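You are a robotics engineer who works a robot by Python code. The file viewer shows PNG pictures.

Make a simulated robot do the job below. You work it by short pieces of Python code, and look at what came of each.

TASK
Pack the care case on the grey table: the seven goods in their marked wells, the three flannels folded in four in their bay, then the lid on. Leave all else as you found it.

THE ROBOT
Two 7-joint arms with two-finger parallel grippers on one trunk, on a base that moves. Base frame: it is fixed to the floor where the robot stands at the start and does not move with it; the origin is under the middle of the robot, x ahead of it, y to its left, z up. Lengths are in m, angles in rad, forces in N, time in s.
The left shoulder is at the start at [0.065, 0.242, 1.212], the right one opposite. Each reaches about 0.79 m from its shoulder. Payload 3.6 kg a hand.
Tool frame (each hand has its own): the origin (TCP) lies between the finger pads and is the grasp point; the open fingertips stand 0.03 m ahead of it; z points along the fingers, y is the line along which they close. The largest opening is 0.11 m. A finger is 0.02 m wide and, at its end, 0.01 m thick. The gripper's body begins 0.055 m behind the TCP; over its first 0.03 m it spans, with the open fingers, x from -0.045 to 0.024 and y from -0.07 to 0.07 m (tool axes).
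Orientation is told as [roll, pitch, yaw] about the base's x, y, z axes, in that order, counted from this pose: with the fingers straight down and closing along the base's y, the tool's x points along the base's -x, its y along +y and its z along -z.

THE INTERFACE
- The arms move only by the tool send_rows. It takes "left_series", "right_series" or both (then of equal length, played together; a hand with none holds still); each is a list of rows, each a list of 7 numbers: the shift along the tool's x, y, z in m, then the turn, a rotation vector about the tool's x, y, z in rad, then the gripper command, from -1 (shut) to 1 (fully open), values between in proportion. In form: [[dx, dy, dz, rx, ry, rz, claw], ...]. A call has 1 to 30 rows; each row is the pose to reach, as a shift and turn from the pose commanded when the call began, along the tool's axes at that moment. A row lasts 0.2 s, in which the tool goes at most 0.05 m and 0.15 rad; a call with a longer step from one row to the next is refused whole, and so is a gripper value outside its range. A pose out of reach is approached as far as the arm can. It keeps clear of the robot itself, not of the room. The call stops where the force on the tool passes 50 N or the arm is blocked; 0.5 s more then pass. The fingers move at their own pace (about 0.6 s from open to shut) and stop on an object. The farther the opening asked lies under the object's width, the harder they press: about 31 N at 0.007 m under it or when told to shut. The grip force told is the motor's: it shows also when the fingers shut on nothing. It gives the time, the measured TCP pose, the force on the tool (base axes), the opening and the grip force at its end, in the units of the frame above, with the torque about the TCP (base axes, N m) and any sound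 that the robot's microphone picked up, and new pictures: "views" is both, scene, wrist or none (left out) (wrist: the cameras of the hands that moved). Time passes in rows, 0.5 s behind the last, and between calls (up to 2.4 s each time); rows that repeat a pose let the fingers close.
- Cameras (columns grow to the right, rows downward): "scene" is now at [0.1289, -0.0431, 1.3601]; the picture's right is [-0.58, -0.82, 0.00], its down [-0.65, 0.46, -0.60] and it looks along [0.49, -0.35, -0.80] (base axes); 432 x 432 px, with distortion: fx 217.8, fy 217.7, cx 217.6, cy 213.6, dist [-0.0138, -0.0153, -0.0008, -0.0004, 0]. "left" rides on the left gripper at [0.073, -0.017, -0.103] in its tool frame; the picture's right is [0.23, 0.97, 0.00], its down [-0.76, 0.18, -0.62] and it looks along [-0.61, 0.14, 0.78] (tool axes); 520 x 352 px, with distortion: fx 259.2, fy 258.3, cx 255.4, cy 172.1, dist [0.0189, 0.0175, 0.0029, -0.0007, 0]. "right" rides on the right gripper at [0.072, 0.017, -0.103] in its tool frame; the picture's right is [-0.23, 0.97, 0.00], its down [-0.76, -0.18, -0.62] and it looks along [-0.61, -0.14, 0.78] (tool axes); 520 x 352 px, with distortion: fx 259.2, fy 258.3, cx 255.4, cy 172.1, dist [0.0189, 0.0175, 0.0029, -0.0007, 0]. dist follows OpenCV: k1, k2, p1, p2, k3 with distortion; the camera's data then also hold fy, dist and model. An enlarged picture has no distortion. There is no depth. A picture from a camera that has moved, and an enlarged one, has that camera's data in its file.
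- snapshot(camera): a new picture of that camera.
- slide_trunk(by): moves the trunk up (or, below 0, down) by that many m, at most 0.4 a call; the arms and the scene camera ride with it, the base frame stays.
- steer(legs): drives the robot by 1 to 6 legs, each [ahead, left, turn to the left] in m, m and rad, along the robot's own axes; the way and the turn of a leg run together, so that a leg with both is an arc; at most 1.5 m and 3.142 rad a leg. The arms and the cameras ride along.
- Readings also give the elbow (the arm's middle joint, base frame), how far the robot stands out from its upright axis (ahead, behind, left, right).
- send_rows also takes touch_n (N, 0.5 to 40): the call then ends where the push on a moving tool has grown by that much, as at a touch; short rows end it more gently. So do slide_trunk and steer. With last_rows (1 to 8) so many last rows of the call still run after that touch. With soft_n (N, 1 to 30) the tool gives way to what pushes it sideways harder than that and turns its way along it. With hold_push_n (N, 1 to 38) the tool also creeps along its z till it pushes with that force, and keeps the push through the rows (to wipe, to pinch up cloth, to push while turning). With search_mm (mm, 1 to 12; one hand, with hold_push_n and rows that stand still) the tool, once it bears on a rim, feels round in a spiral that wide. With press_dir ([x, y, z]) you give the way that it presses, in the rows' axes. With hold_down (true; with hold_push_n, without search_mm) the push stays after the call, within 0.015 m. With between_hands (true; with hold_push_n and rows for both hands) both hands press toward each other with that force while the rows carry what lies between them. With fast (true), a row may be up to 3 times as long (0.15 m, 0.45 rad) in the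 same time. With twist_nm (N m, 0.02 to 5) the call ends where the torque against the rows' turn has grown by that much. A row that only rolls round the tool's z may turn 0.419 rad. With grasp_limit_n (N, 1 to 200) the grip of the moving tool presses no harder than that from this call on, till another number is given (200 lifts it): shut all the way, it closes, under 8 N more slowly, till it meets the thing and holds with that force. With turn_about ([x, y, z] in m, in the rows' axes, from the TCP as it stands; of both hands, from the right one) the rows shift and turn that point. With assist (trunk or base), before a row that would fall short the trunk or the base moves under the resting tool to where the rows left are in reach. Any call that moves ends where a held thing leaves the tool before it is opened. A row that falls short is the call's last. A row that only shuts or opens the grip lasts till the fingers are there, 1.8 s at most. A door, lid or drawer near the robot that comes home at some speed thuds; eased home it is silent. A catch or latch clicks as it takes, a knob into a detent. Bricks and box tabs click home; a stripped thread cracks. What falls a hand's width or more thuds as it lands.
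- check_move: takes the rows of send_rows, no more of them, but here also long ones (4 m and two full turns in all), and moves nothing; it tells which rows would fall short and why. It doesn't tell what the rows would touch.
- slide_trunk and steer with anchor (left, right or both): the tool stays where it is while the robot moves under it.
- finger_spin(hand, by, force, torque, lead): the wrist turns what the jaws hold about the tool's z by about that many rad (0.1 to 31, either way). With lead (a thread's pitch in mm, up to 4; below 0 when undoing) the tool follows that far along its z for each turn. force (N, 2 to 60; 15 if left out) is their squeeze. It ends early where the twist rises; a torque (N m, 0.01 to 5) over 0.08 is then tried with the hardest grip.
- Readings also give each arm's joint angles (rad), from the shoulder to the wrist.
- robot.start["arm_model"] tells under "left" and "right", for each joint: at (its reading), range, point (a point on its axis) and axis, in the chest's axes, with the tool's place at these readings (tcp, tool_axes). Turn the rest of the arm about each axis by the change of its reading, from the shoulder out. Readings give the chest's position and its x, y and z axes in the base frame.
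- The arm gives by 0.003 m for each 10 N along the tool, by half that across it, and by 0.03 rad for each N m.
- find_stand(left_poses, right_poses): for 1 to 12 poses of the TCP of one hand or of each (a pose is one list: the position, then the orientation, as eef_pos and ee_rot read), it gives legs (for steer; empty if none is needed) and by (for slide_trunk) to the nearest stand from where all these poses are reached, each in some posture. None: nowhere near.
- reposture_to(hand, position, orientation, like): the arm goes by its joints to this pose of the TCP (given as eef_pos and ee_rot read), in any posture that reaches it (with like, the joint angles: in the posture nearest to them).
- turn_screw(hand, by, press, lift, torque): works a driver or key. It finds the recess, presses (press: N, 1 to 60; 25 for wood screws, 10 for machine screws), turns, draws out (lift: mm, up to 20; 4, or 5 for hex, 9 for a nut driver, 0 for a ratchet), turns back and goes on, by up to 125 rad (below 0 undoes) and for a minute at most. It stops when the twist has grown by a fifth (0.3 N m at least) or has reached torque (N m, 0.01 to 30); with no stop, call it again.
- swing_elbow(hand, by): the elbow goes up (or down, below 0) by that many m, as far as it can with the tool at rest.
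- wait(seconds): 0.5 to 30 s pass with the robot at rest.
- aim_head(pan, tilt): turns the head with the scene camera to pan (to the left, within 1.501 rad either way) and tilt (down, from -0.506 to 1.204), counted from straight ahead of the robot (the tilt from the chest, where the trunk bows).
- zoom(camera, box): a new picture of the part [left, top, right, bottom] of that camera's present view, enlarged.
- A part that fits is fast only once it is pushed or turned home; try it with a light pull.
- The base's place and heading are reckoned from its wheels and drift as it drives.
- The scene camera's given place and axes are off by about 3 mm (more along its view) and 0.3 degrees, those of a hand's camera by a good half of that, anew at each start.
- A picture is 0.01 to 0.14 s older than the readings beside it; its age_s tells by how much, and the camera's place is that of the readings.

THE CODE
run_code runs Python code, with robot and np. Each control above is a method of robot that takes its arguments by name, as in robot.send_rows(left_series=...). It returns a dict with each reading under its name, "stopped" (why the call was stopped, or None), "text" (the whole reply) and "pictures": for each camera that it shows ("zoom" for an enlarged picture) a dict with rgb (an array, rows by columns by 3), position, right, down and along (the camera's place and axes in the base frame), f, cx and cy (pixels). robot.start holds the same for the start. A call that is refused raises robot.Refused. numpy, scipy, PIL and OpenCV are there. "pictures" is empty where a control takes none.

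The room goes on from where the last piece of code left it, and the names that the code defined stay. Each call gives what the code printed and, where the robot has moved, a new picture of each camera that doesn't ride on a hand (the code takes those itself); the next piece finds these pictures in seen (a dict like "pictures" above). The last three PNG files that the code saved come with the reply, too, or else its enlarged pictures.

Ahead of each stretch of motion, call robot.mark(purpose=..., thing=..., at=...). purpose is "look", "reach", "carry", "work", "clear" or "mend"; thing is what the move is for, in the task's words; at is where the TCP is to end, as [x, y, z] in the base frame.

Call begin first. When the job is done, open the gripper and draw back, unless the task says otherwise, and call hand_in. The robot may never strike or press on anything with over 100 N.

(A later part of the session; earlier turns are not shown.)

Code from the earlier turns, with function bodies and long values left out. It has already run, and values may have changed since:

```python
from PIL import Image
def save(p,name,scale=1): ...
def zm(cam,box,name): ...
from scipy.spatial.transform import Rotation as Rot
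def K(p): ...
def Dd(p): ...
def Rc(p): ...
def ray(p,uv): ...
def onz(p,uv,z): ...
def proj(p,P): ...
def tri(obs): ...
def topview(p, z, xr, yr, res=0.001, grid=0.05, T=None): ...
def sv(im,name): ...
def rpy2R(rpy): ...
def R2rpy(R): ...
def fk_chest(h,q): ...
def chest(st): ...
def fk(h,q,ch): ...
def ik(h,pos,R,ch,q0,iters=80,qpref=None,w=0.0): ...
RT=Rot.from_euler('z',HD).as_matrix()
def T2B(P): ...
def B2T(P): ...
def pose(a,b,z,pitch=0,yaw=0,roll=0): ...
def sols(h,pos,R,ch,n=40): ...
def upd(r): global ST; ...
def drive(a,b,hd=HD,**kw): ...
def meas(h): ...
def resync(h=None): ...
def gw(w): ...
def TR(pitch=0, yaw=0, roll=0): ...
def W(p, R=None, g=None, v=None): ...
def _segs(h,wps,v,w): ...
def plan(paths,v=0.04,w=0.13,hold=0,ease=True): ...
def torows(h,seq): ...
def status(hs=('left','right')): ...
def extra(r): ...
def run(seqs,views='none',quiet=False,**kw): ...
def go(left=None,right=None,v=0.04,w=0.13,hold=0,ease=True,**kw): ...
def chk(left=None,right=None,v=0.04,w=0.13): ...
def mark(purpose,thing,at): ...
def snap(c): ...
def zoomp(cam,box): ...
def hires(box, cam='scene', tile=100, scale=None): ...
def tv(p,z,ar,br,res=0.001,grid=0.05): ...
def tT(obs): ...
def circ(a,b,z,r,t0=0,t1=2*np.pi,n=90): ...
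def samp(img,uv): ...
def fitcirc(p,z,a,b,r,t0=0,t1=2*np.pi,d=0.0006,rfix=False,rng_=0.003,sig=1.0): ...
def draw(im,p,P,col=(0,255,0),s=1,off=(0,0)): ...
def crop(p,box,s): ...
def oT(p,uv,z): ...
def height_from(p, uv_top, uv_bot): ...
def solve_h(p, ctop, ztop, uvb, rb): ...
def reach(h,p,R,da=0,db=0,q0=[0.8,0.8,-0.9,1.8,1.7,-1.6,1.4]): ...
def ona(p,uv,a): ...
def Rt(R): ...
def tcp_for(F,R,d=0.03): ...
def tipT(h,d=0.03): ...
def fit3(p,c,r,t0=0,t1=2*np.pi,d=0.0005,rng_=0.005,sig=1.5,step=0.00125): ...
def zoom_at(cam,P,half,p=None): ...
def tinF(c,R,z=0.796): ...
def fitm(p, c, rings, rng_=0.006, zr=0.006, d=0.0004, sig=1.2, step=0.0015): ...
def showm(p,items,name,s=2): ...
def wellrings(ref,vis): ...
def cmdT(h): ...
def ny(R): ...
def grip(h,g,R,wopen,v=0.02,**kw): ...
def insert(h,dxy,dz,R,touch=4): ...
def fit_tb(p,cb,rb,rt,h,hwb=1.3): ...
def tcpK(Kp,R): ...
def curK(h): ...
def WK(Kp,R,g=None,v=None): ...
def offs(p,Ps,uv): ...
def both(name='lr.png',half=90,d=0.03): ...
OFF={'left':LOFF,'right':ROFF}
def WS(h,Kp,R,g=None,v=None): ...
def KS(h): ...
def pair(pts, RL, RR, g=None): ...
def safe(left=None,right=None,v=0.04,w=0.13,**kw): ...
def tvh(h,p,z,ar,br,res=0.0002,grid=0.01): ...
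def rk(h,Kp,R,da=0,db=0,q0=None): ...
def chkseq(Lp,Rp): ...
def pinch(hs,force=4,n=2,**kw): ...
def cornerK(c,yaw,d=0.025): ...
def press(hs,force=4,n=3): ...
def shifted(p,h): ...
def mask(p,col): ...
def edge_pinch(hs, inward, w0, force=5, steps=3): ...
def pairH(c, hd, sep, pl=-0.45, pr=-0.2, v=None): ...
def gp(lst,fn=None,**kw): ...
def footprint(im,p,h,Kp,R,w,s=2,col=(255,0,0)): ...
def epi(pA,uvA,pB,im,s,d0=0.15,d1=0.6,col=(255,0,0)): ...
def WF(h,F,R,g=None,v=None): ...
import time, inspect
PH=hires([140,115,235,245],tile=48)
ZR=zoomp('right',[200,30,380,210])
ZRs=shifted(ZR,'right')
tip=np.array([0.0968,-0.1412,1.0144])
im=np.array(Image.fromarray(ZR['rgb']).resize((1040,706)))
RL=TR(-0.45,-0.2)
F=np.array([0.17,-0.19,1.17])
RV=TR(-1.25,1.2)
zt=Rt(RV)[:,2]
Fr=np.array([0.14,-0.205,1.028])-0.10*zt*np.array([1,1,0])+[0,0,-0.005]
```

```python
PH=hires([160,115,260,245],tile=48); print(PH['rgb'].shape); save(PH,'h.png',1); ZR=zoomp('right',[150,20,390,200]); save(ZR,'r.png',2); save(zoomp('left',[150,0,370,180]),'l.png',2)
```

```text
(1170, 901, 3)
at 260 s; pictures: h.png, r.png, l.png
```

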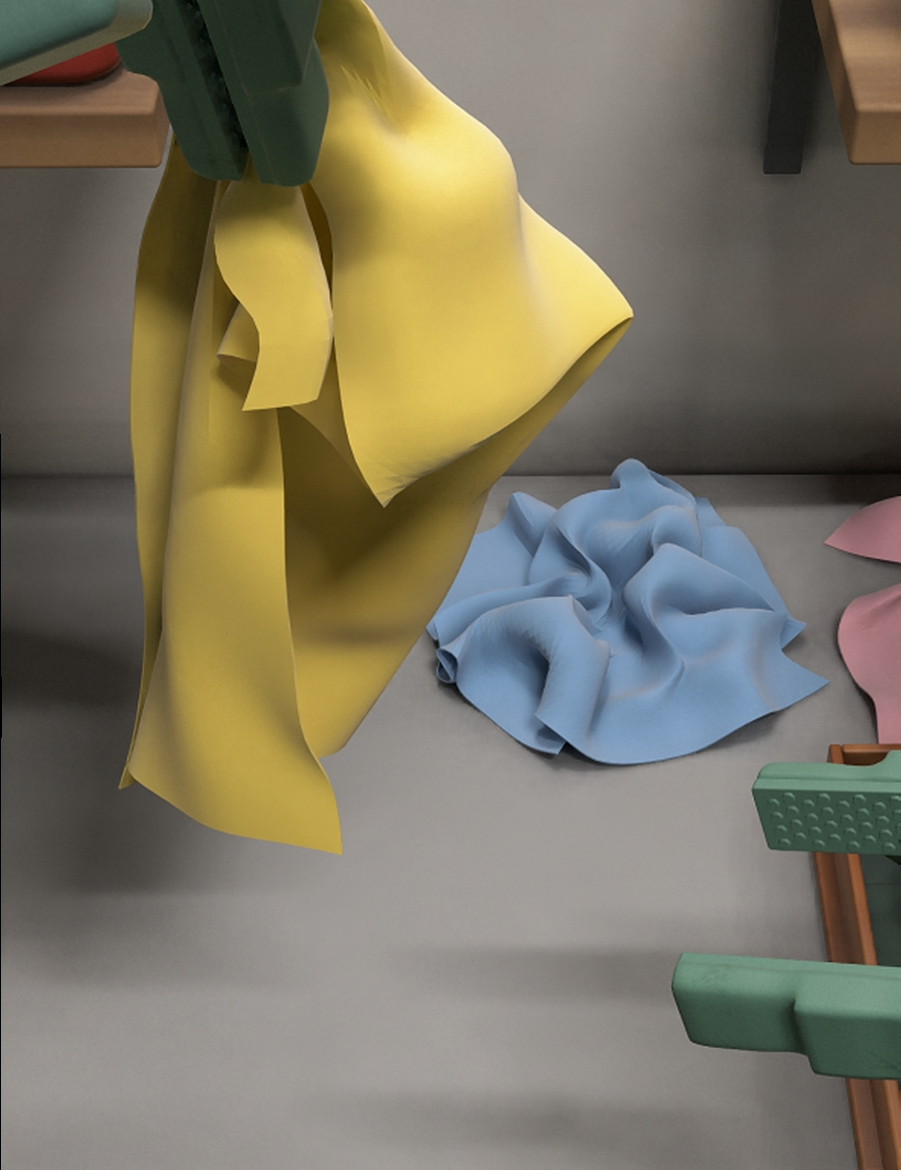

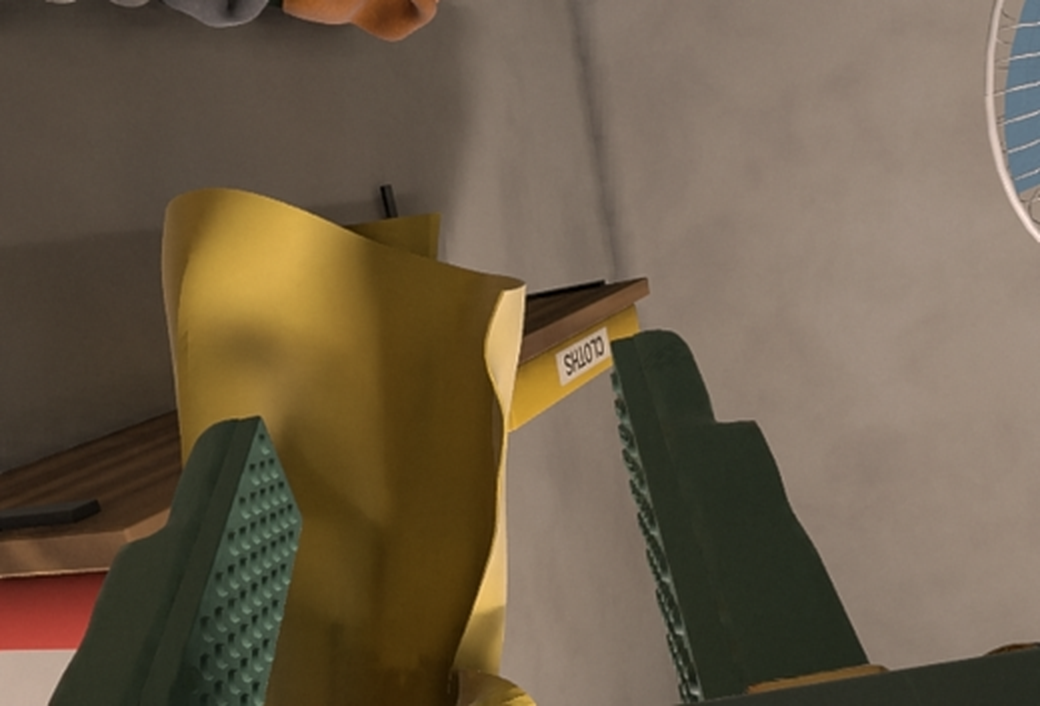

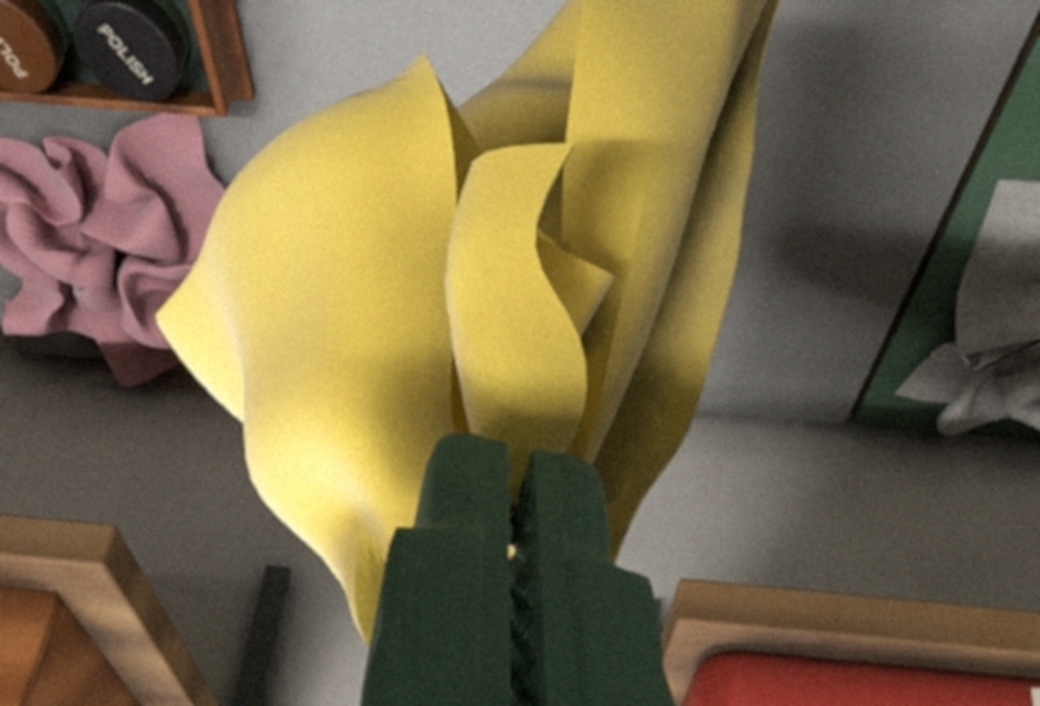

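```python
ZRs=shifted(ZR,'right')
print('corner',tT([(PH,(342,853)),(ZRs,(503/2,291/2))]))
print('up edge',tT([(PH,(325,775)),(ZRs,(486/2,355/2))]))
print('other',tT([(PH,(120,790)),(ZRs,(440/2,213/2))]))
print('low edge',tT([(PH,(210,830)),(ZRs,(525/2,284/2))]))
```

```text
corner (array([ 0.1353, -0.2031,  1.012 ]), [0.0011, 0.0011])
up edge (array([ 0.1458, -0.1989,  1.027 ]), [0.0022, 0.0022])
other (array([ 0.1775, -0.1402,  0.991 ]), [0.0007, 0.0007])
low edge (array([ 0.1425, -0.1705,  1.0132]), [0.0005, 0.0005])
at 260 s; pictures: none, as the robot has not moved
```

```python
RV=TR(-1.3,1.35); zt=Rt(RV)[:,2]
Fr=np.array([0.1405,-0.183,1.021])
mark('reach','yellow flannel: free corner',tcp_for(Fr+OFF['right'],RV))
seq=plan({'right':[WF('right',Fr-0.04*zt,RV,gw(0.036)),WF('right',Fr,RV,gw(0.034),0.02)]},v=0.035)
seq['right']+= [(seq['right'][-1][0],seq['right'][-1][1],-1.0)]*2
r=run(seq)
save(zoomp('scene',[165,170,235,240]),'z2.png',2); save(zoomp('right',[170,70,350,192]),'z.png',2)
```

```text
R T [ 0.1323 -0.2119  1.0421] rpy [ 0.011 -1.3    1.342] F [ 0.5 -0.9 -0.7] w 0.0019 gf 31.0 q [ 1.24  0.65 -1.4   1.93  1.64 -0.36 -0.28] elb [-0.03 -0.65  1.1 ]
  >> right joints allow a turn about the tool's z of: [4.363, -2.618]
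at 263 s; pictures: scene, z2.png, z.png
```

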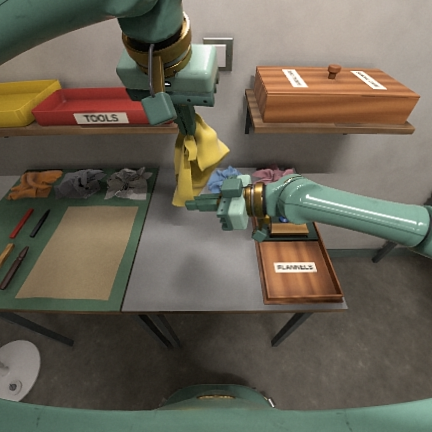

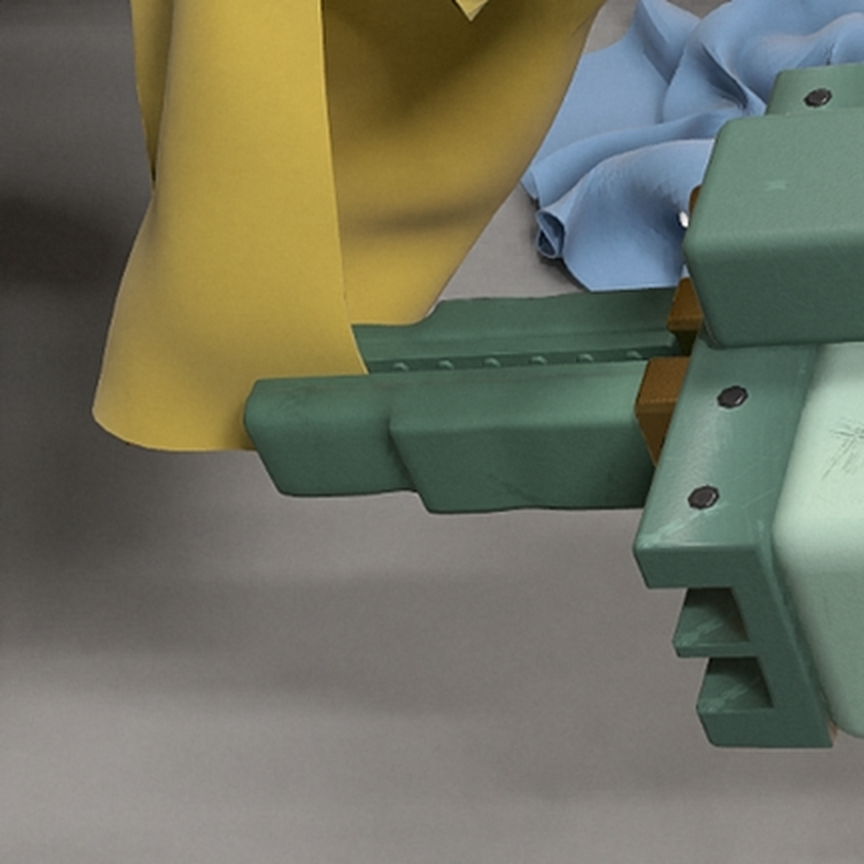

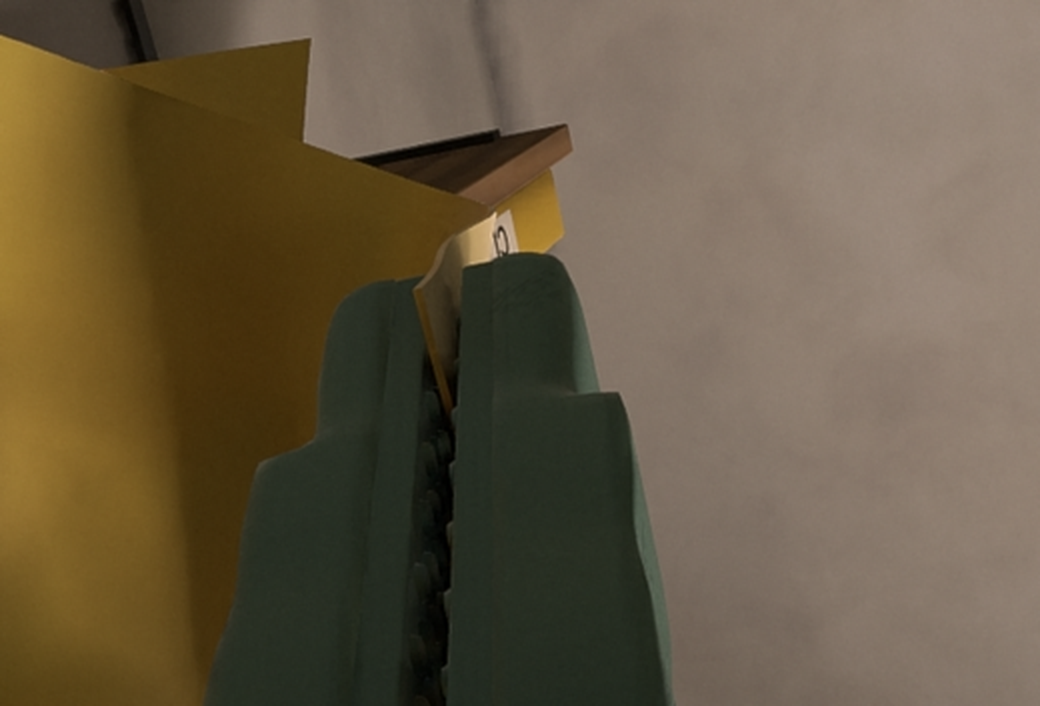

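```python
RV=TR(-0.6,1.4); Fr=np.array([0.135,-0.27,1.19])
RL=TR(-1.25,-1.35); Fl=np.array([0.115,-0.10,0.98])
mark('work','yellow flannel: hang it from one corner',tcp_for(Fr+OFF['right'],RV))
r=safe(left=[WF('left',[0.15,-0.15,1.12],TR(-0.7,-0.9),-1.0),WF('left',[0.148,-0.145,1.115],TR(-0.72,-0.95),gw(0.045),0.003),WF('left',[0.125,-0.095,1.08],TR(-1.0,-1.2),gw(0.045)),WF('left',Fl,RL,gw(0.045))],
       right=[WF('right',[0.135,-0.285,1.13],TR(-0.8,1.4),-1.0),WF('right',[0.135,-0.286,1.135],TR(-0.78,1.4),-1.0),WF('right',[0.135,-0.28,1.17],TR(-0.65,1.4),-1.0),WF('right',Fr,RV,-1.0)],v=0.03)
```

```text
CHECK 16 rows: every row is in reach
L T [ 0.1015 -0.0897  0.999 ] rpy [ 0.007 -1.253 -1.351] F [ 0.3 -0.1  0.1] w 0.0445 gf 0.0 q [ 0.36  0.84 -0.36  2.01  2.15 -1.1  -0.69] elb [-0.19  0.22  1.01]
R T [ 0.1302 -0.2889  1.2277] rpy [ 0.003 -0.607  1.397] F [-1.   1.3  0.7] w 0.0019 gf 31.0 q [ 2.05  0.62 -1.48  1.77  2.45 -1.43  0.21] elb [-0.01 -0.65  1.31]
  >> left joints allow a turn about the tool's z of: [2.618, -4.363]
  >> right joints allow a turn about the tool's z of: [3.316, -4.189]
at 266 s; pictures: scene
```

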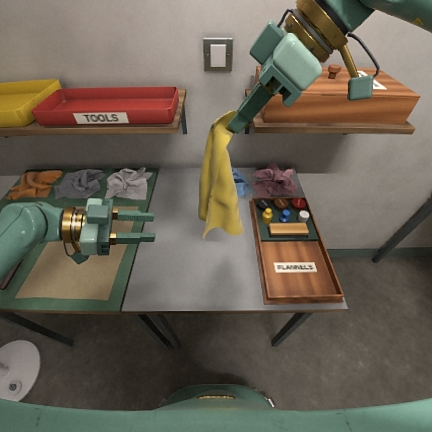

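```python
PH=hires([185,115,285,265],tile=54); print(PH['rgb'].shape); save(PH,'h.png',1); PL=snap('left'); save(PL,'l.png',2); save(snap('right'),'r.png',2)
```

```text
(1201, 801, 3)
at 270 s; pictures: h.png, l.png, r.png
```

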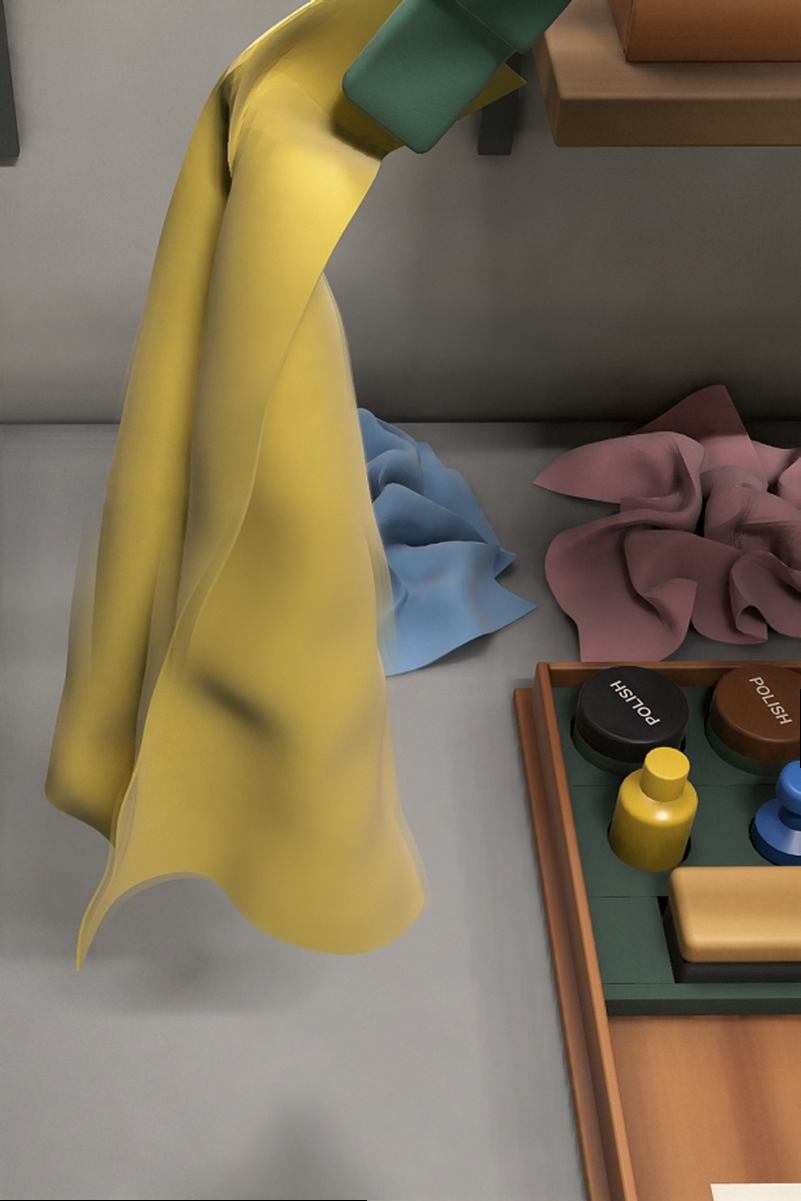

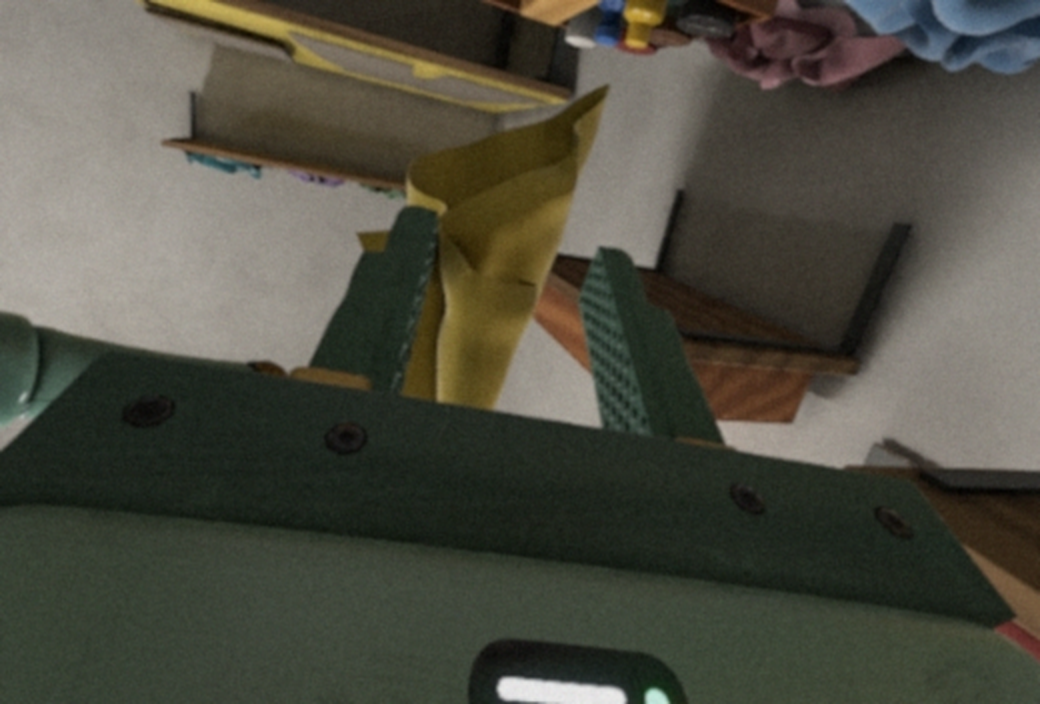

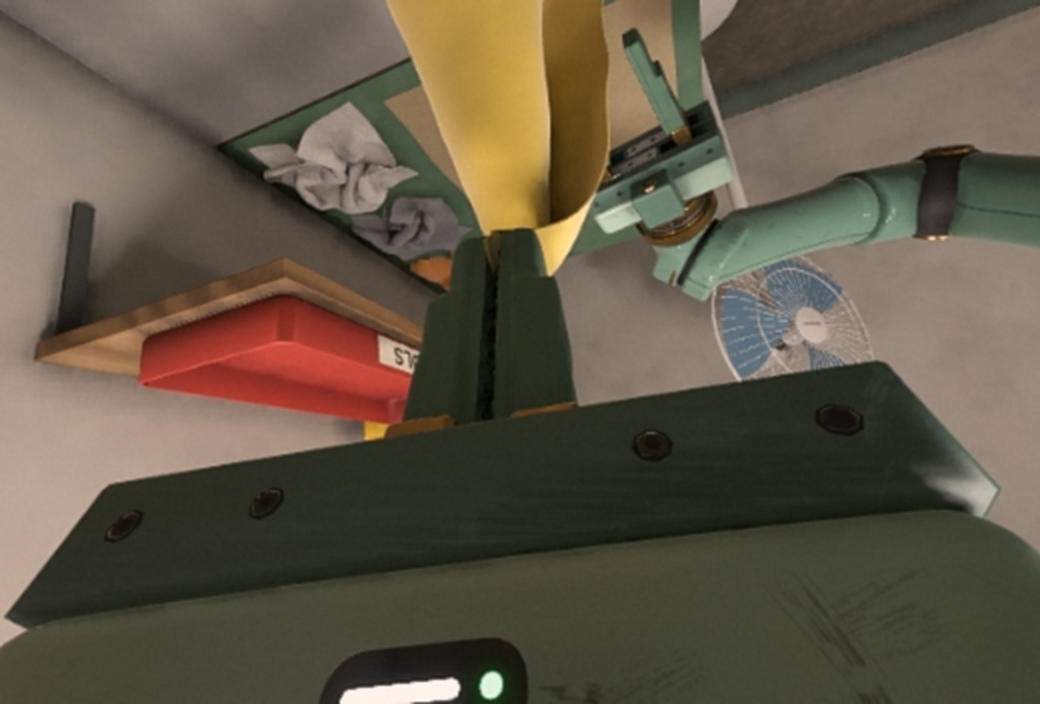

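```python
PH=hires([188,185,252,245],tile=32); print(PH['rgb'].shape); save(PH,'h.png',1); ZL=zoomp('left',[150,30,340,205]); save(ZL,'l.png',2)
```

```text
(781, 831, 3)
at 271 s; pictures: h.png, l.png
```

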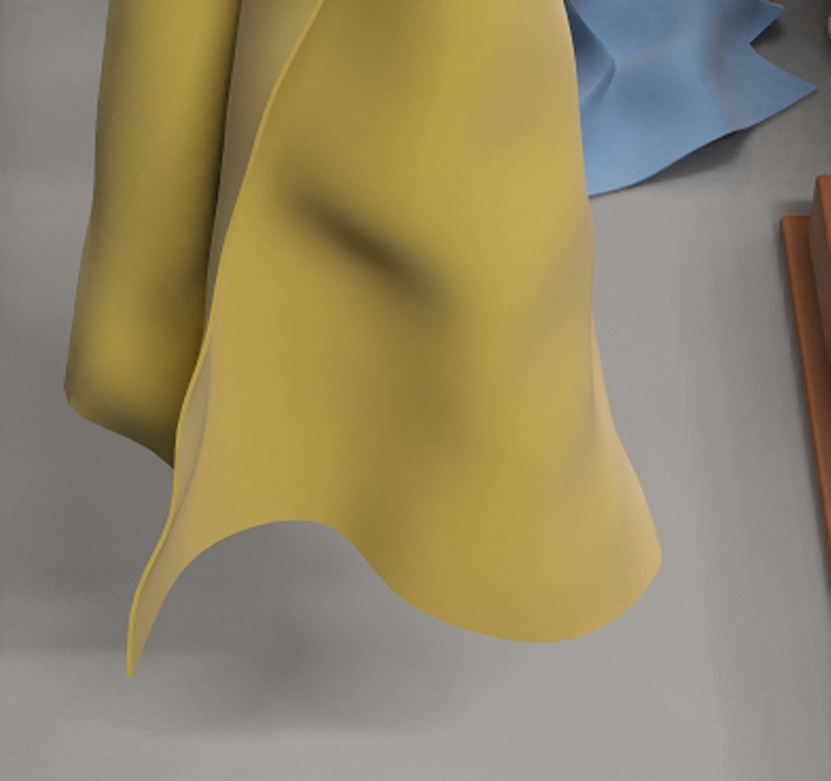

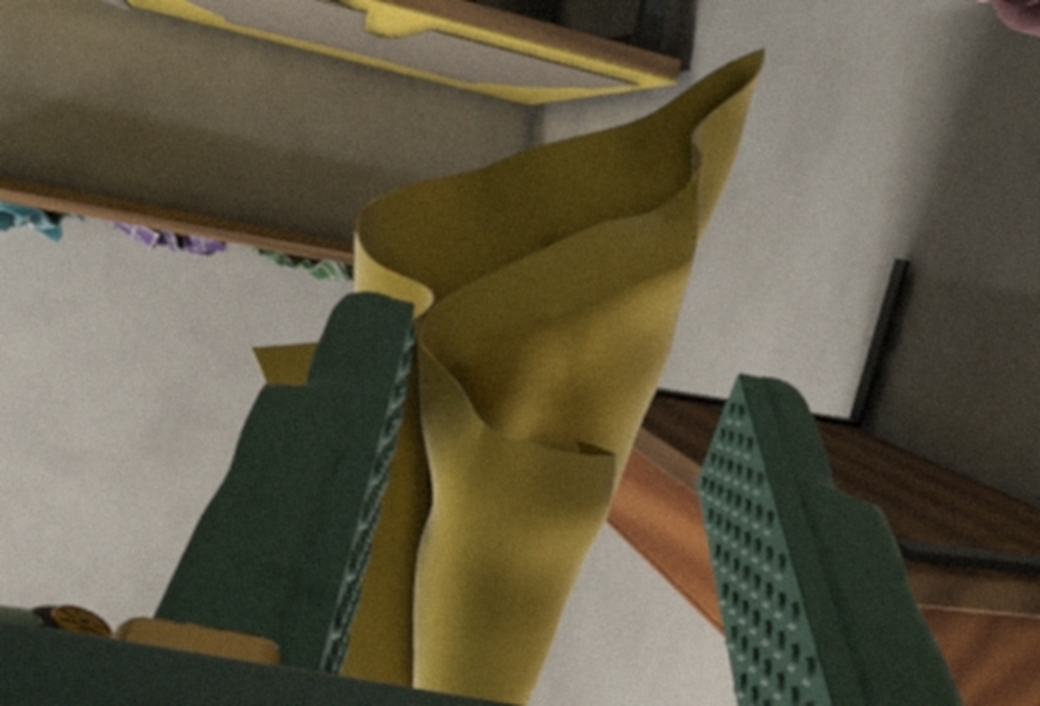

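```python
ZLs=shifted(ZL,'left')
c,e=tT([(PH,(130,677)),(ZLs,(253/2,347/2))]); print(c,e)
Fr0=tipT('right')-OFF['right']; print(Fr0)
RV=TR(-0.45,0.15); Fr=np.array([0.15,-0.265,1.175])
d=c-Fr0; th=-1.25; d2=np.array([d[0]*np.cos(th)-d[1]*np.sin(th),d[0]*np.sin(th)+d[1]*np.cos(th),d[2]]); cp=Fr+d2; print('pred',cp)
RL=TR(-1.3,-1.3); Fl=cp-0.075*Rt(RL)[:,2]*[1,1,0]+[0,0,0.012]
mark('reach','yellow flannel: second corner',tcp_for(Fl+OFF['left'],RL))
r=safe(left=[WF('left',Fl,RL,gw(0.04))],right=[WF('right',Fr,RV,-1.0)],v=0.03,w=0.1)
```

```text
[ 0.0759 -0.204   0.9953] [0.0021, 0.0021]
[ 0.1351 -0.2711  1.1901]
pred [ 0.195  -0.1877  0.9802]
CHECK 14 rows: every row is in reach
L T [ 0.1613 -0.1072  1.0092] rpy [-0.004 -1.303 -1.296] F [ 0.2 -0.1  0. ] w 0.0416 gf 0.0 q [ 0.54  0.71 -0.43  1.82  2.13 -1.12 -0.68] elb [-0.14  0.19  1.  ]
R T [ 0.135  -0.2682  1.2146] rpy [ 0.    -0.455  0.151] F [-4.6  0.9 -0.4] w 0.0019 gf 30.6 q [ 2.52  0.28 -1.94  1.8   2.29 -1.4   1.66] elb [-0.05 -0.55  1.43]
  >> left joints allow a turn about the tool's z of: [2.618, -4.363]
  >> right joints allow a turn about the tool's z of: [1.92, -5.411]
at 274 s; pictures: scene
```

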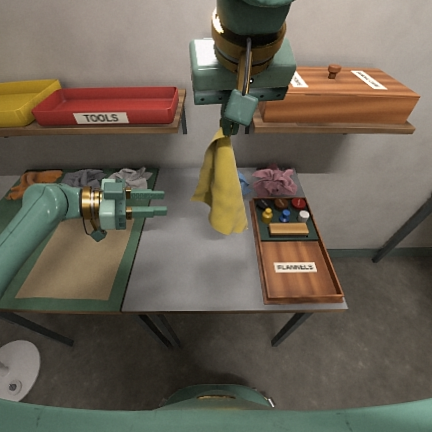

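```python
PH=hires([165,160,255,255],tile=48); print(PH['rgb'].shape); save(PH,'h.png',1); ZL=zoomp('left',[150,30,370,190]); save(ZL,'l.png',2)
```

```text
(855, 810, 3)
at 274 s; pictures: h.png, l.png
```

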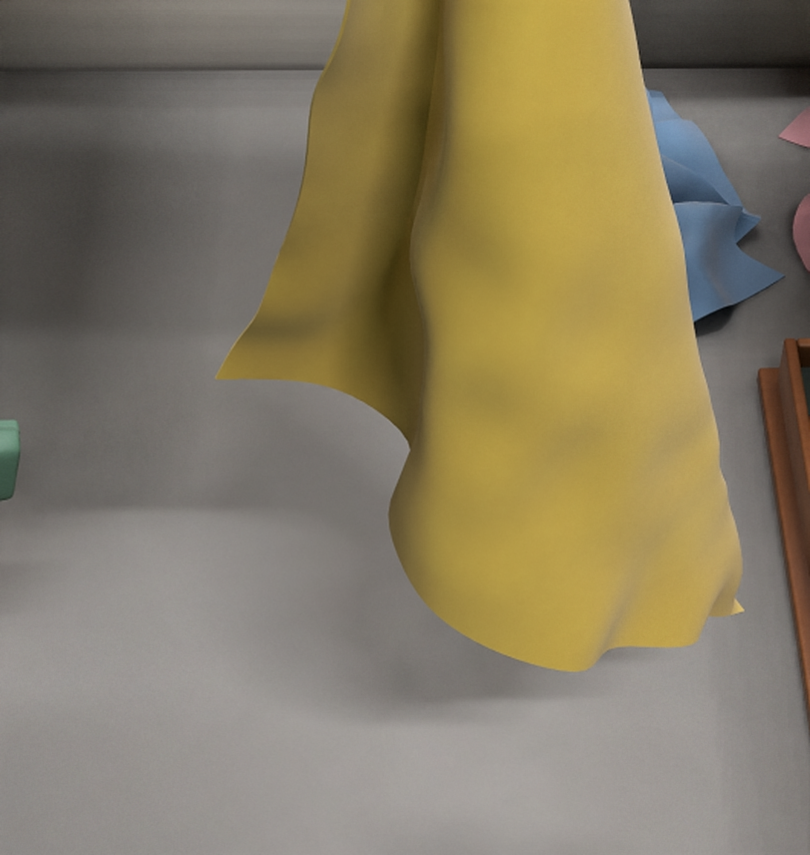

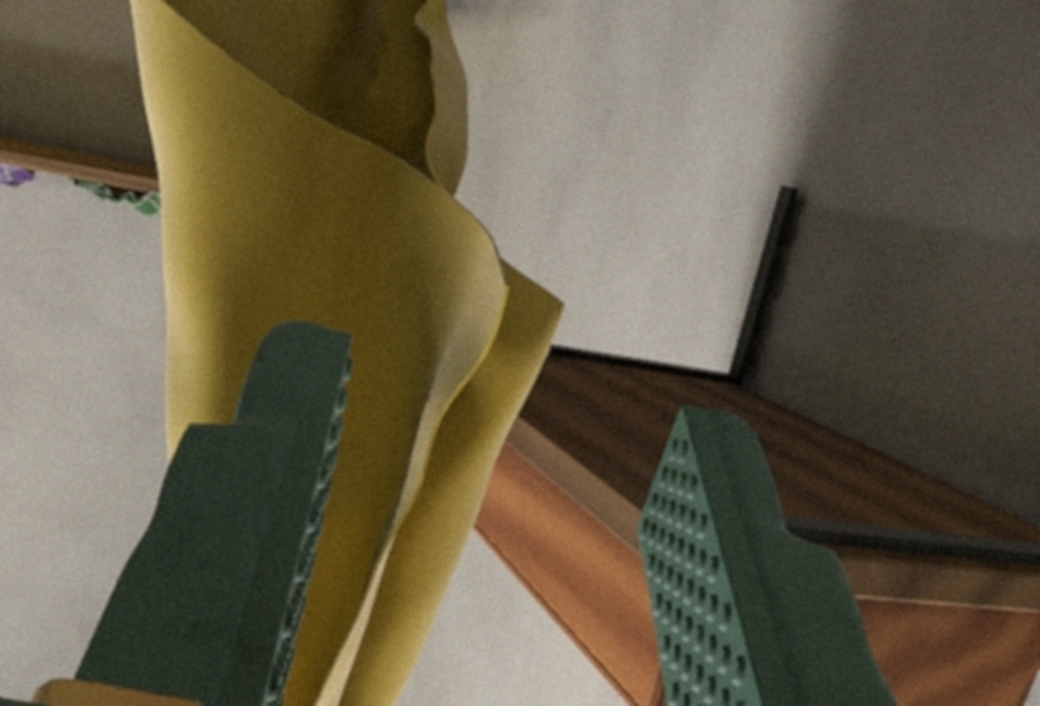

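```python
ZLs=shifted(ZL,'left')
c,e=tT([(PH,(217,378)),(ZLs,(506/2,286/2))]); print(c,e)
print(tT([(PH,(320,385)),(ZLs,(490/2,232/2))]))
print(tT([(PH,(262,300)),(ZLs,(440/2,415/2))]))
assert max(e)<0.004
RL=TR(-1.3,-1.4); zt=Rt(RL)[:,2]
Fl=c+np.array([0.0,-0.021,0.004])
seq=plan({'left':[WF('left',Fl-0.035*zt,RL,gw(0.036)),WF('left',Fl,RL,gw(0.034),0.02)]},v=0.03)
seq['left']+= [(seq['left'][-1][0],seq['left'][-1][1],-1.0)]*2
r=run(seq)
save(zoomp('scene',[165,160,235,230]),'z2.png',2); save(zoomp('left',[170,70,350,192]),'z.png',2)
```

```text
[ 0.1941 -0.1755  0.9773] [0.0001, 0.0001]
(array([ 0.1985, -0.2032,  0.9707]), [0.0004, 0.0004])
(array([ 0.1931, -0.1908,  1.0062]), [0.0013, 0.0013])
L T [ 0.1826 -0.1852  0.9983] rpy [-0.005 -1.306 -1.39 ] F [-0.1  0.1  0.2] w 0.0019 gf 31.1 q [ 0.68  0.51 -0.58  1.67  2.05 -1.15 -0.68] elb [-0.1   0.13  0.99]
  >> left joints allow a turn about the tool's z of: [2.443, -4.363]
at 277 s; pictures: scene, z2.png, z.png
```

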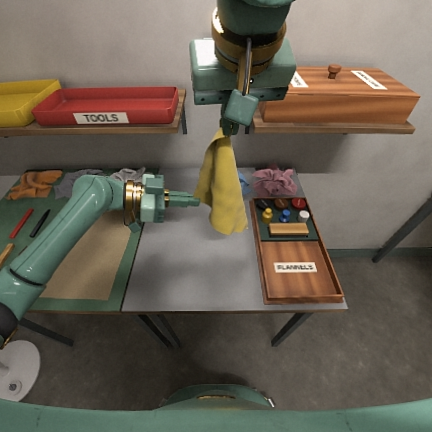

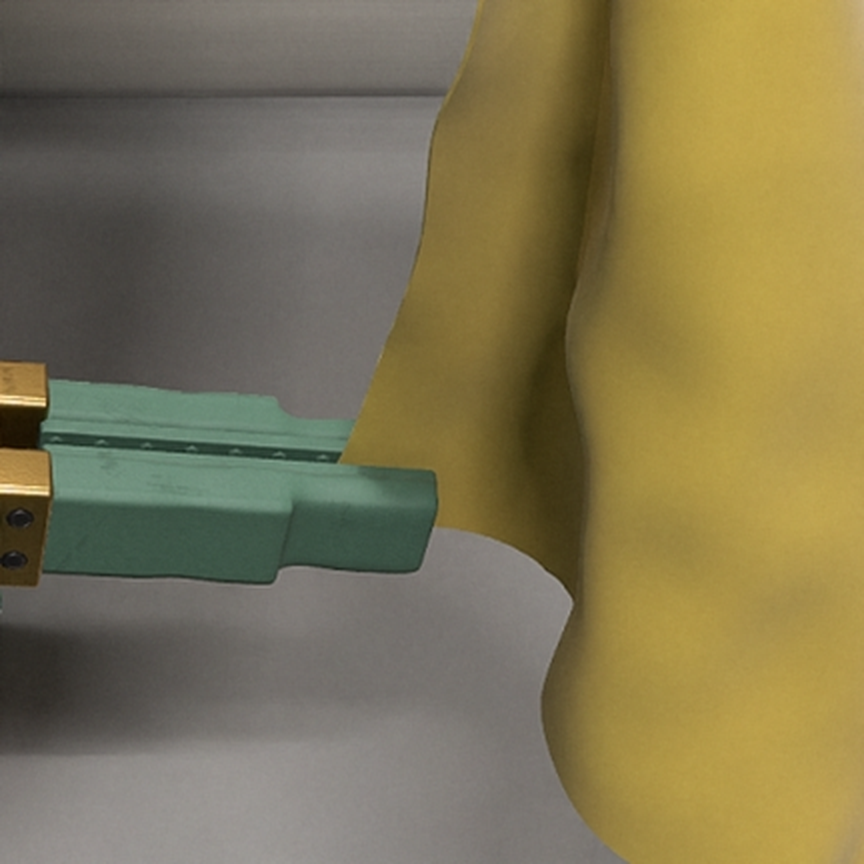

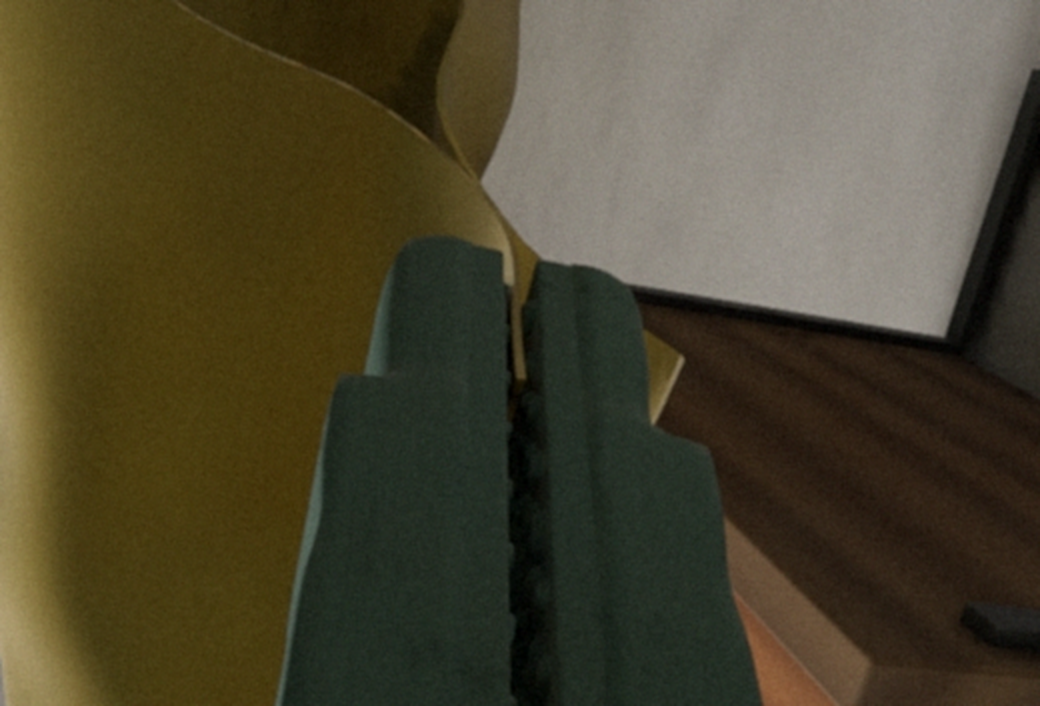

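```python
RL=TR(-0.3,-1.5); RR=TR(-0.05,0.25,0.35)
Fl=np.array([0.08,-0.07,1.045]); Fr=np.array([0.08,-0.285,1.07])
mark('work','yellow flannel: spread it',tcp_for(Fr+OFF['right'],RR))
r=safe(left=[WF('left',[0.15,-0.11,1.01],TR(-0.85,-1.45),-1.0),WF('left',Fl,RL,-1.0)],right=[WF('right',[0.12,-0.275,1.135],TR(-0.25,0.2,0.18),-1.0),WF('right',Fr,RR,-1.0)],v=0.03,w=0.12)
```

```text
CHECK 10 rows: every row is in reach
L T [ 0.0722 -0.0801  1.0828] rpy [ 0.    -0.305 -1.492] F [ 0.5  0.6 -0.1] w 0.0019 gf 31.0 q [ 1.44  0.89 -1.07  2.14  2.32 -1.97  0.39] elb [-0.05  0.22  1.17]
R T [ 0.0789 -0.2968  1.1106] rpy [ 0.351 -0.054  0.253] F [-4.8  1.2 -0.5] w 0.0019 gf 31.4 q [ 2.17  0.56 -1.87  1.96  2.42 -1.25  1.35] elb [-0.01 -0.63  1.33]
  >> left joints allow a turn about the tool's z of: [4.014, -3.316]
  >> right joints allow a turn about the tool's z of: [2.094, -5.411]
at 280 s; pictures: scene
```

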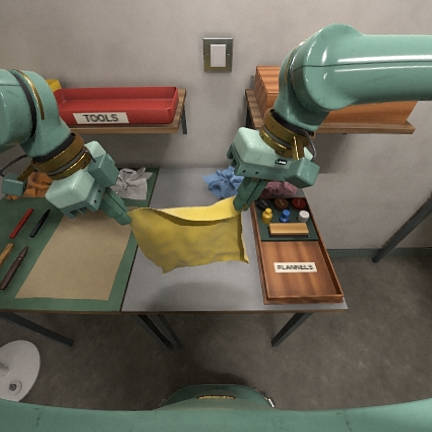

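```python
PH=hires([110,170,270,320],tile=72); print(PH['rgb'].shape); save(PH,'h.png',1); save(snap('left'),'l.png',2); save(snap('right'),'r.png',2)
```

```text
(902, 963, 3)
at 282 s; pictures: h.png, l.png, r.png
```

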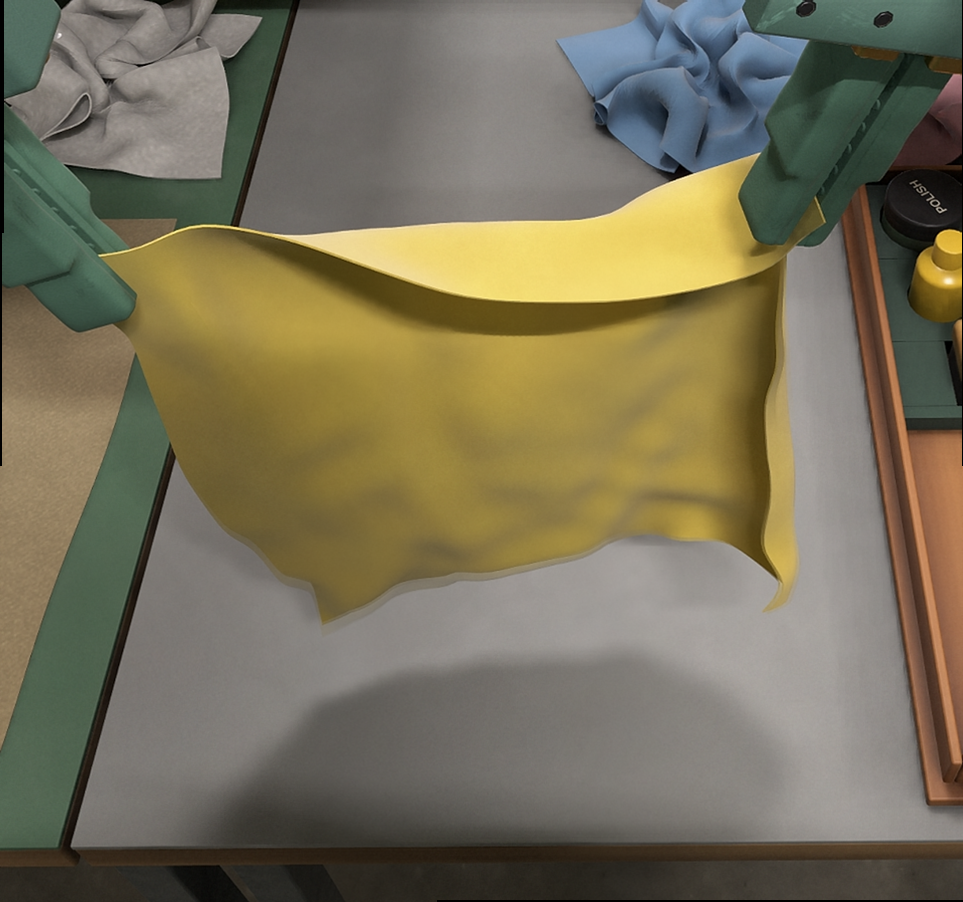

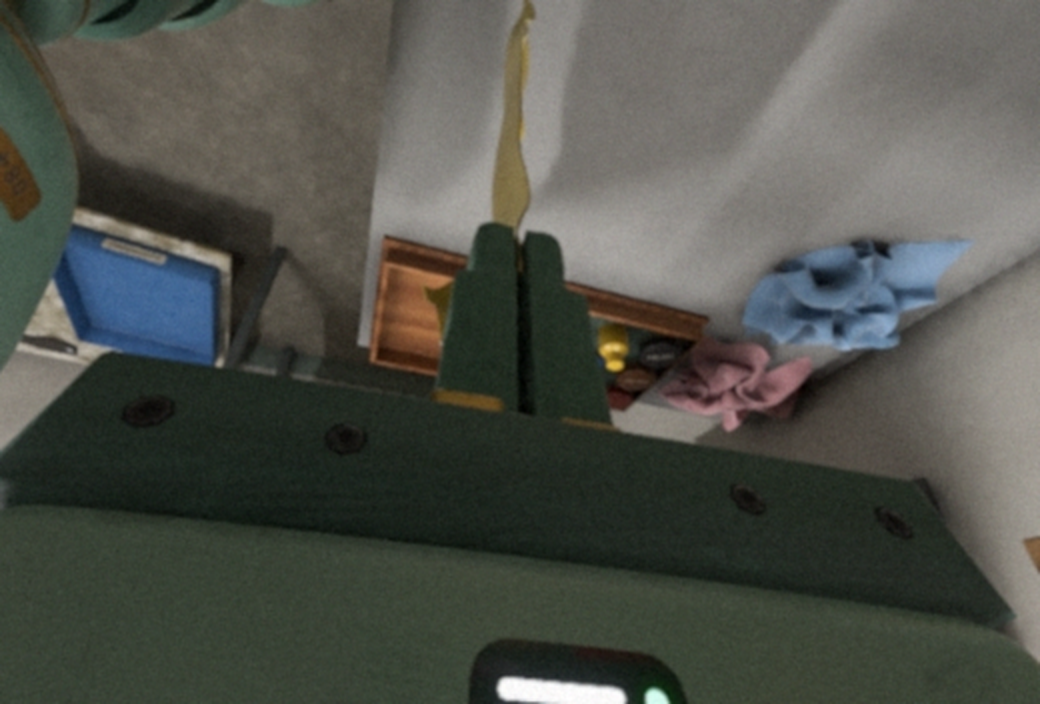

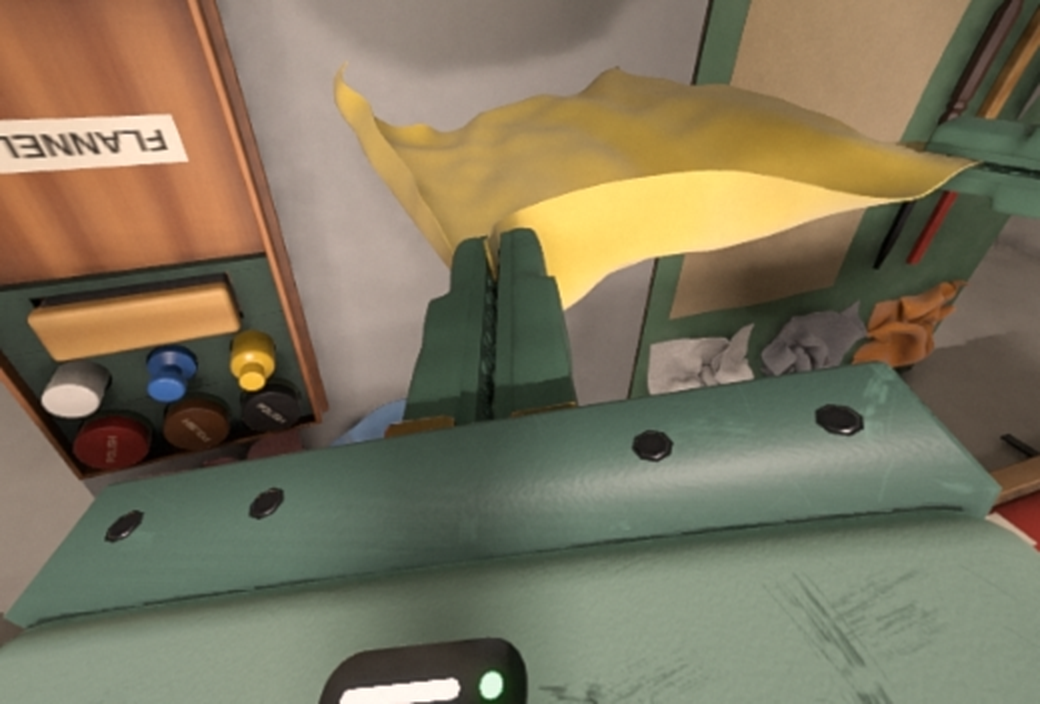

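```python
def TRW(yaw,tilt_a=0,tilt_b=0): return RT@Rot.from_euler('y',tilt_b).as_matrix()@Rot.from_euler('x',tilt_a).as_matrix()@rpy2R([0,0,yaw])
RL=TR(-0.1,-1.55); RR=TRW(-1.1,0.8)
Fl=np.array([0.02,-0.065,1.04]); Fr=np.array([0.02,-0.293,1.06])
mark('carry','yellow flannel: to the table edge',tcp_for(Fr+OFF['right'],RR))
r=chk(left=[WF('left',Fl,RL,-1.0)],right=[WF('right',Fr,RR,-1.0)],v=0.03,w=0.12)
r=chk(left=[WF('left',Fl,RL,-1.0),WF('left',[-0.02,-0.065,0.94],RL,-1.0)],right=[WF('right',Fr,RR,-1.0),WF('right',[-0.02,-0.293,0.96],RR,-1.0)],v=0.03,w=0.12)
```

```text
CHECK 13 rows: every row is in reach
CHECK 17 rows: every row is in reach
at 282 s; pictures: scene
```

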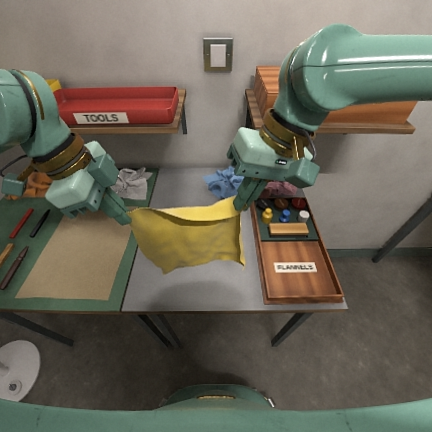

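```python
Fl=np.array([-0.02,-0.065,1.03]); Fr=np.array([-0.02,-0.293,1.05])
r=safe(left=[WF('left',Fl,RL,-1.0)],right=[WF('right',Fr,RR,-1.0)],v=0.03,w=0.12)
```

```text
CHECK 13 rows: every row is in reach
L T [-0.0271 -0.0805  1.069 ] rpy [-0.002 -0.106 -1.548] F [ 0.6 -0.8 -0.1] w 0.0019 gf 30.6 q [ 1.6   0.9  -1.25  2.48  2.41 -2.04  0.73] elb [-0.05  0.22  1.2 ]
R T [-0.0225 -0.3158  1.0836] rpy [ 0.445  0.702 -0.929] F [-9.1  1.7 -3.7] w 0.0019 gf 31.3 q [ 2.37  0.86 -2.28  2.49  2.08 -0.4   2.42] elb [-0.08 -0.71  1.33]
  >> left joints allow a turn about the tool's z of: [4.189, -2.967]
  >> right joints allow a turn about the tool's z of: [1.396, -5.76]
at 285 s; pictures: scene
```

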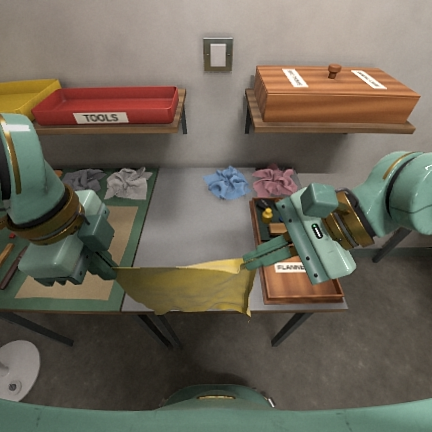

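```python
PH=hires([100,220,280,370],tile=72); print(PH['rgb'].shape); save(PH,'h.png',1); save(snap('left'),'l.png',2); save(snap('right'),'r.png',2)
```

```text
(905, 1086, 3)
at 285 s; pictures: h.png, l.png, r.png
```

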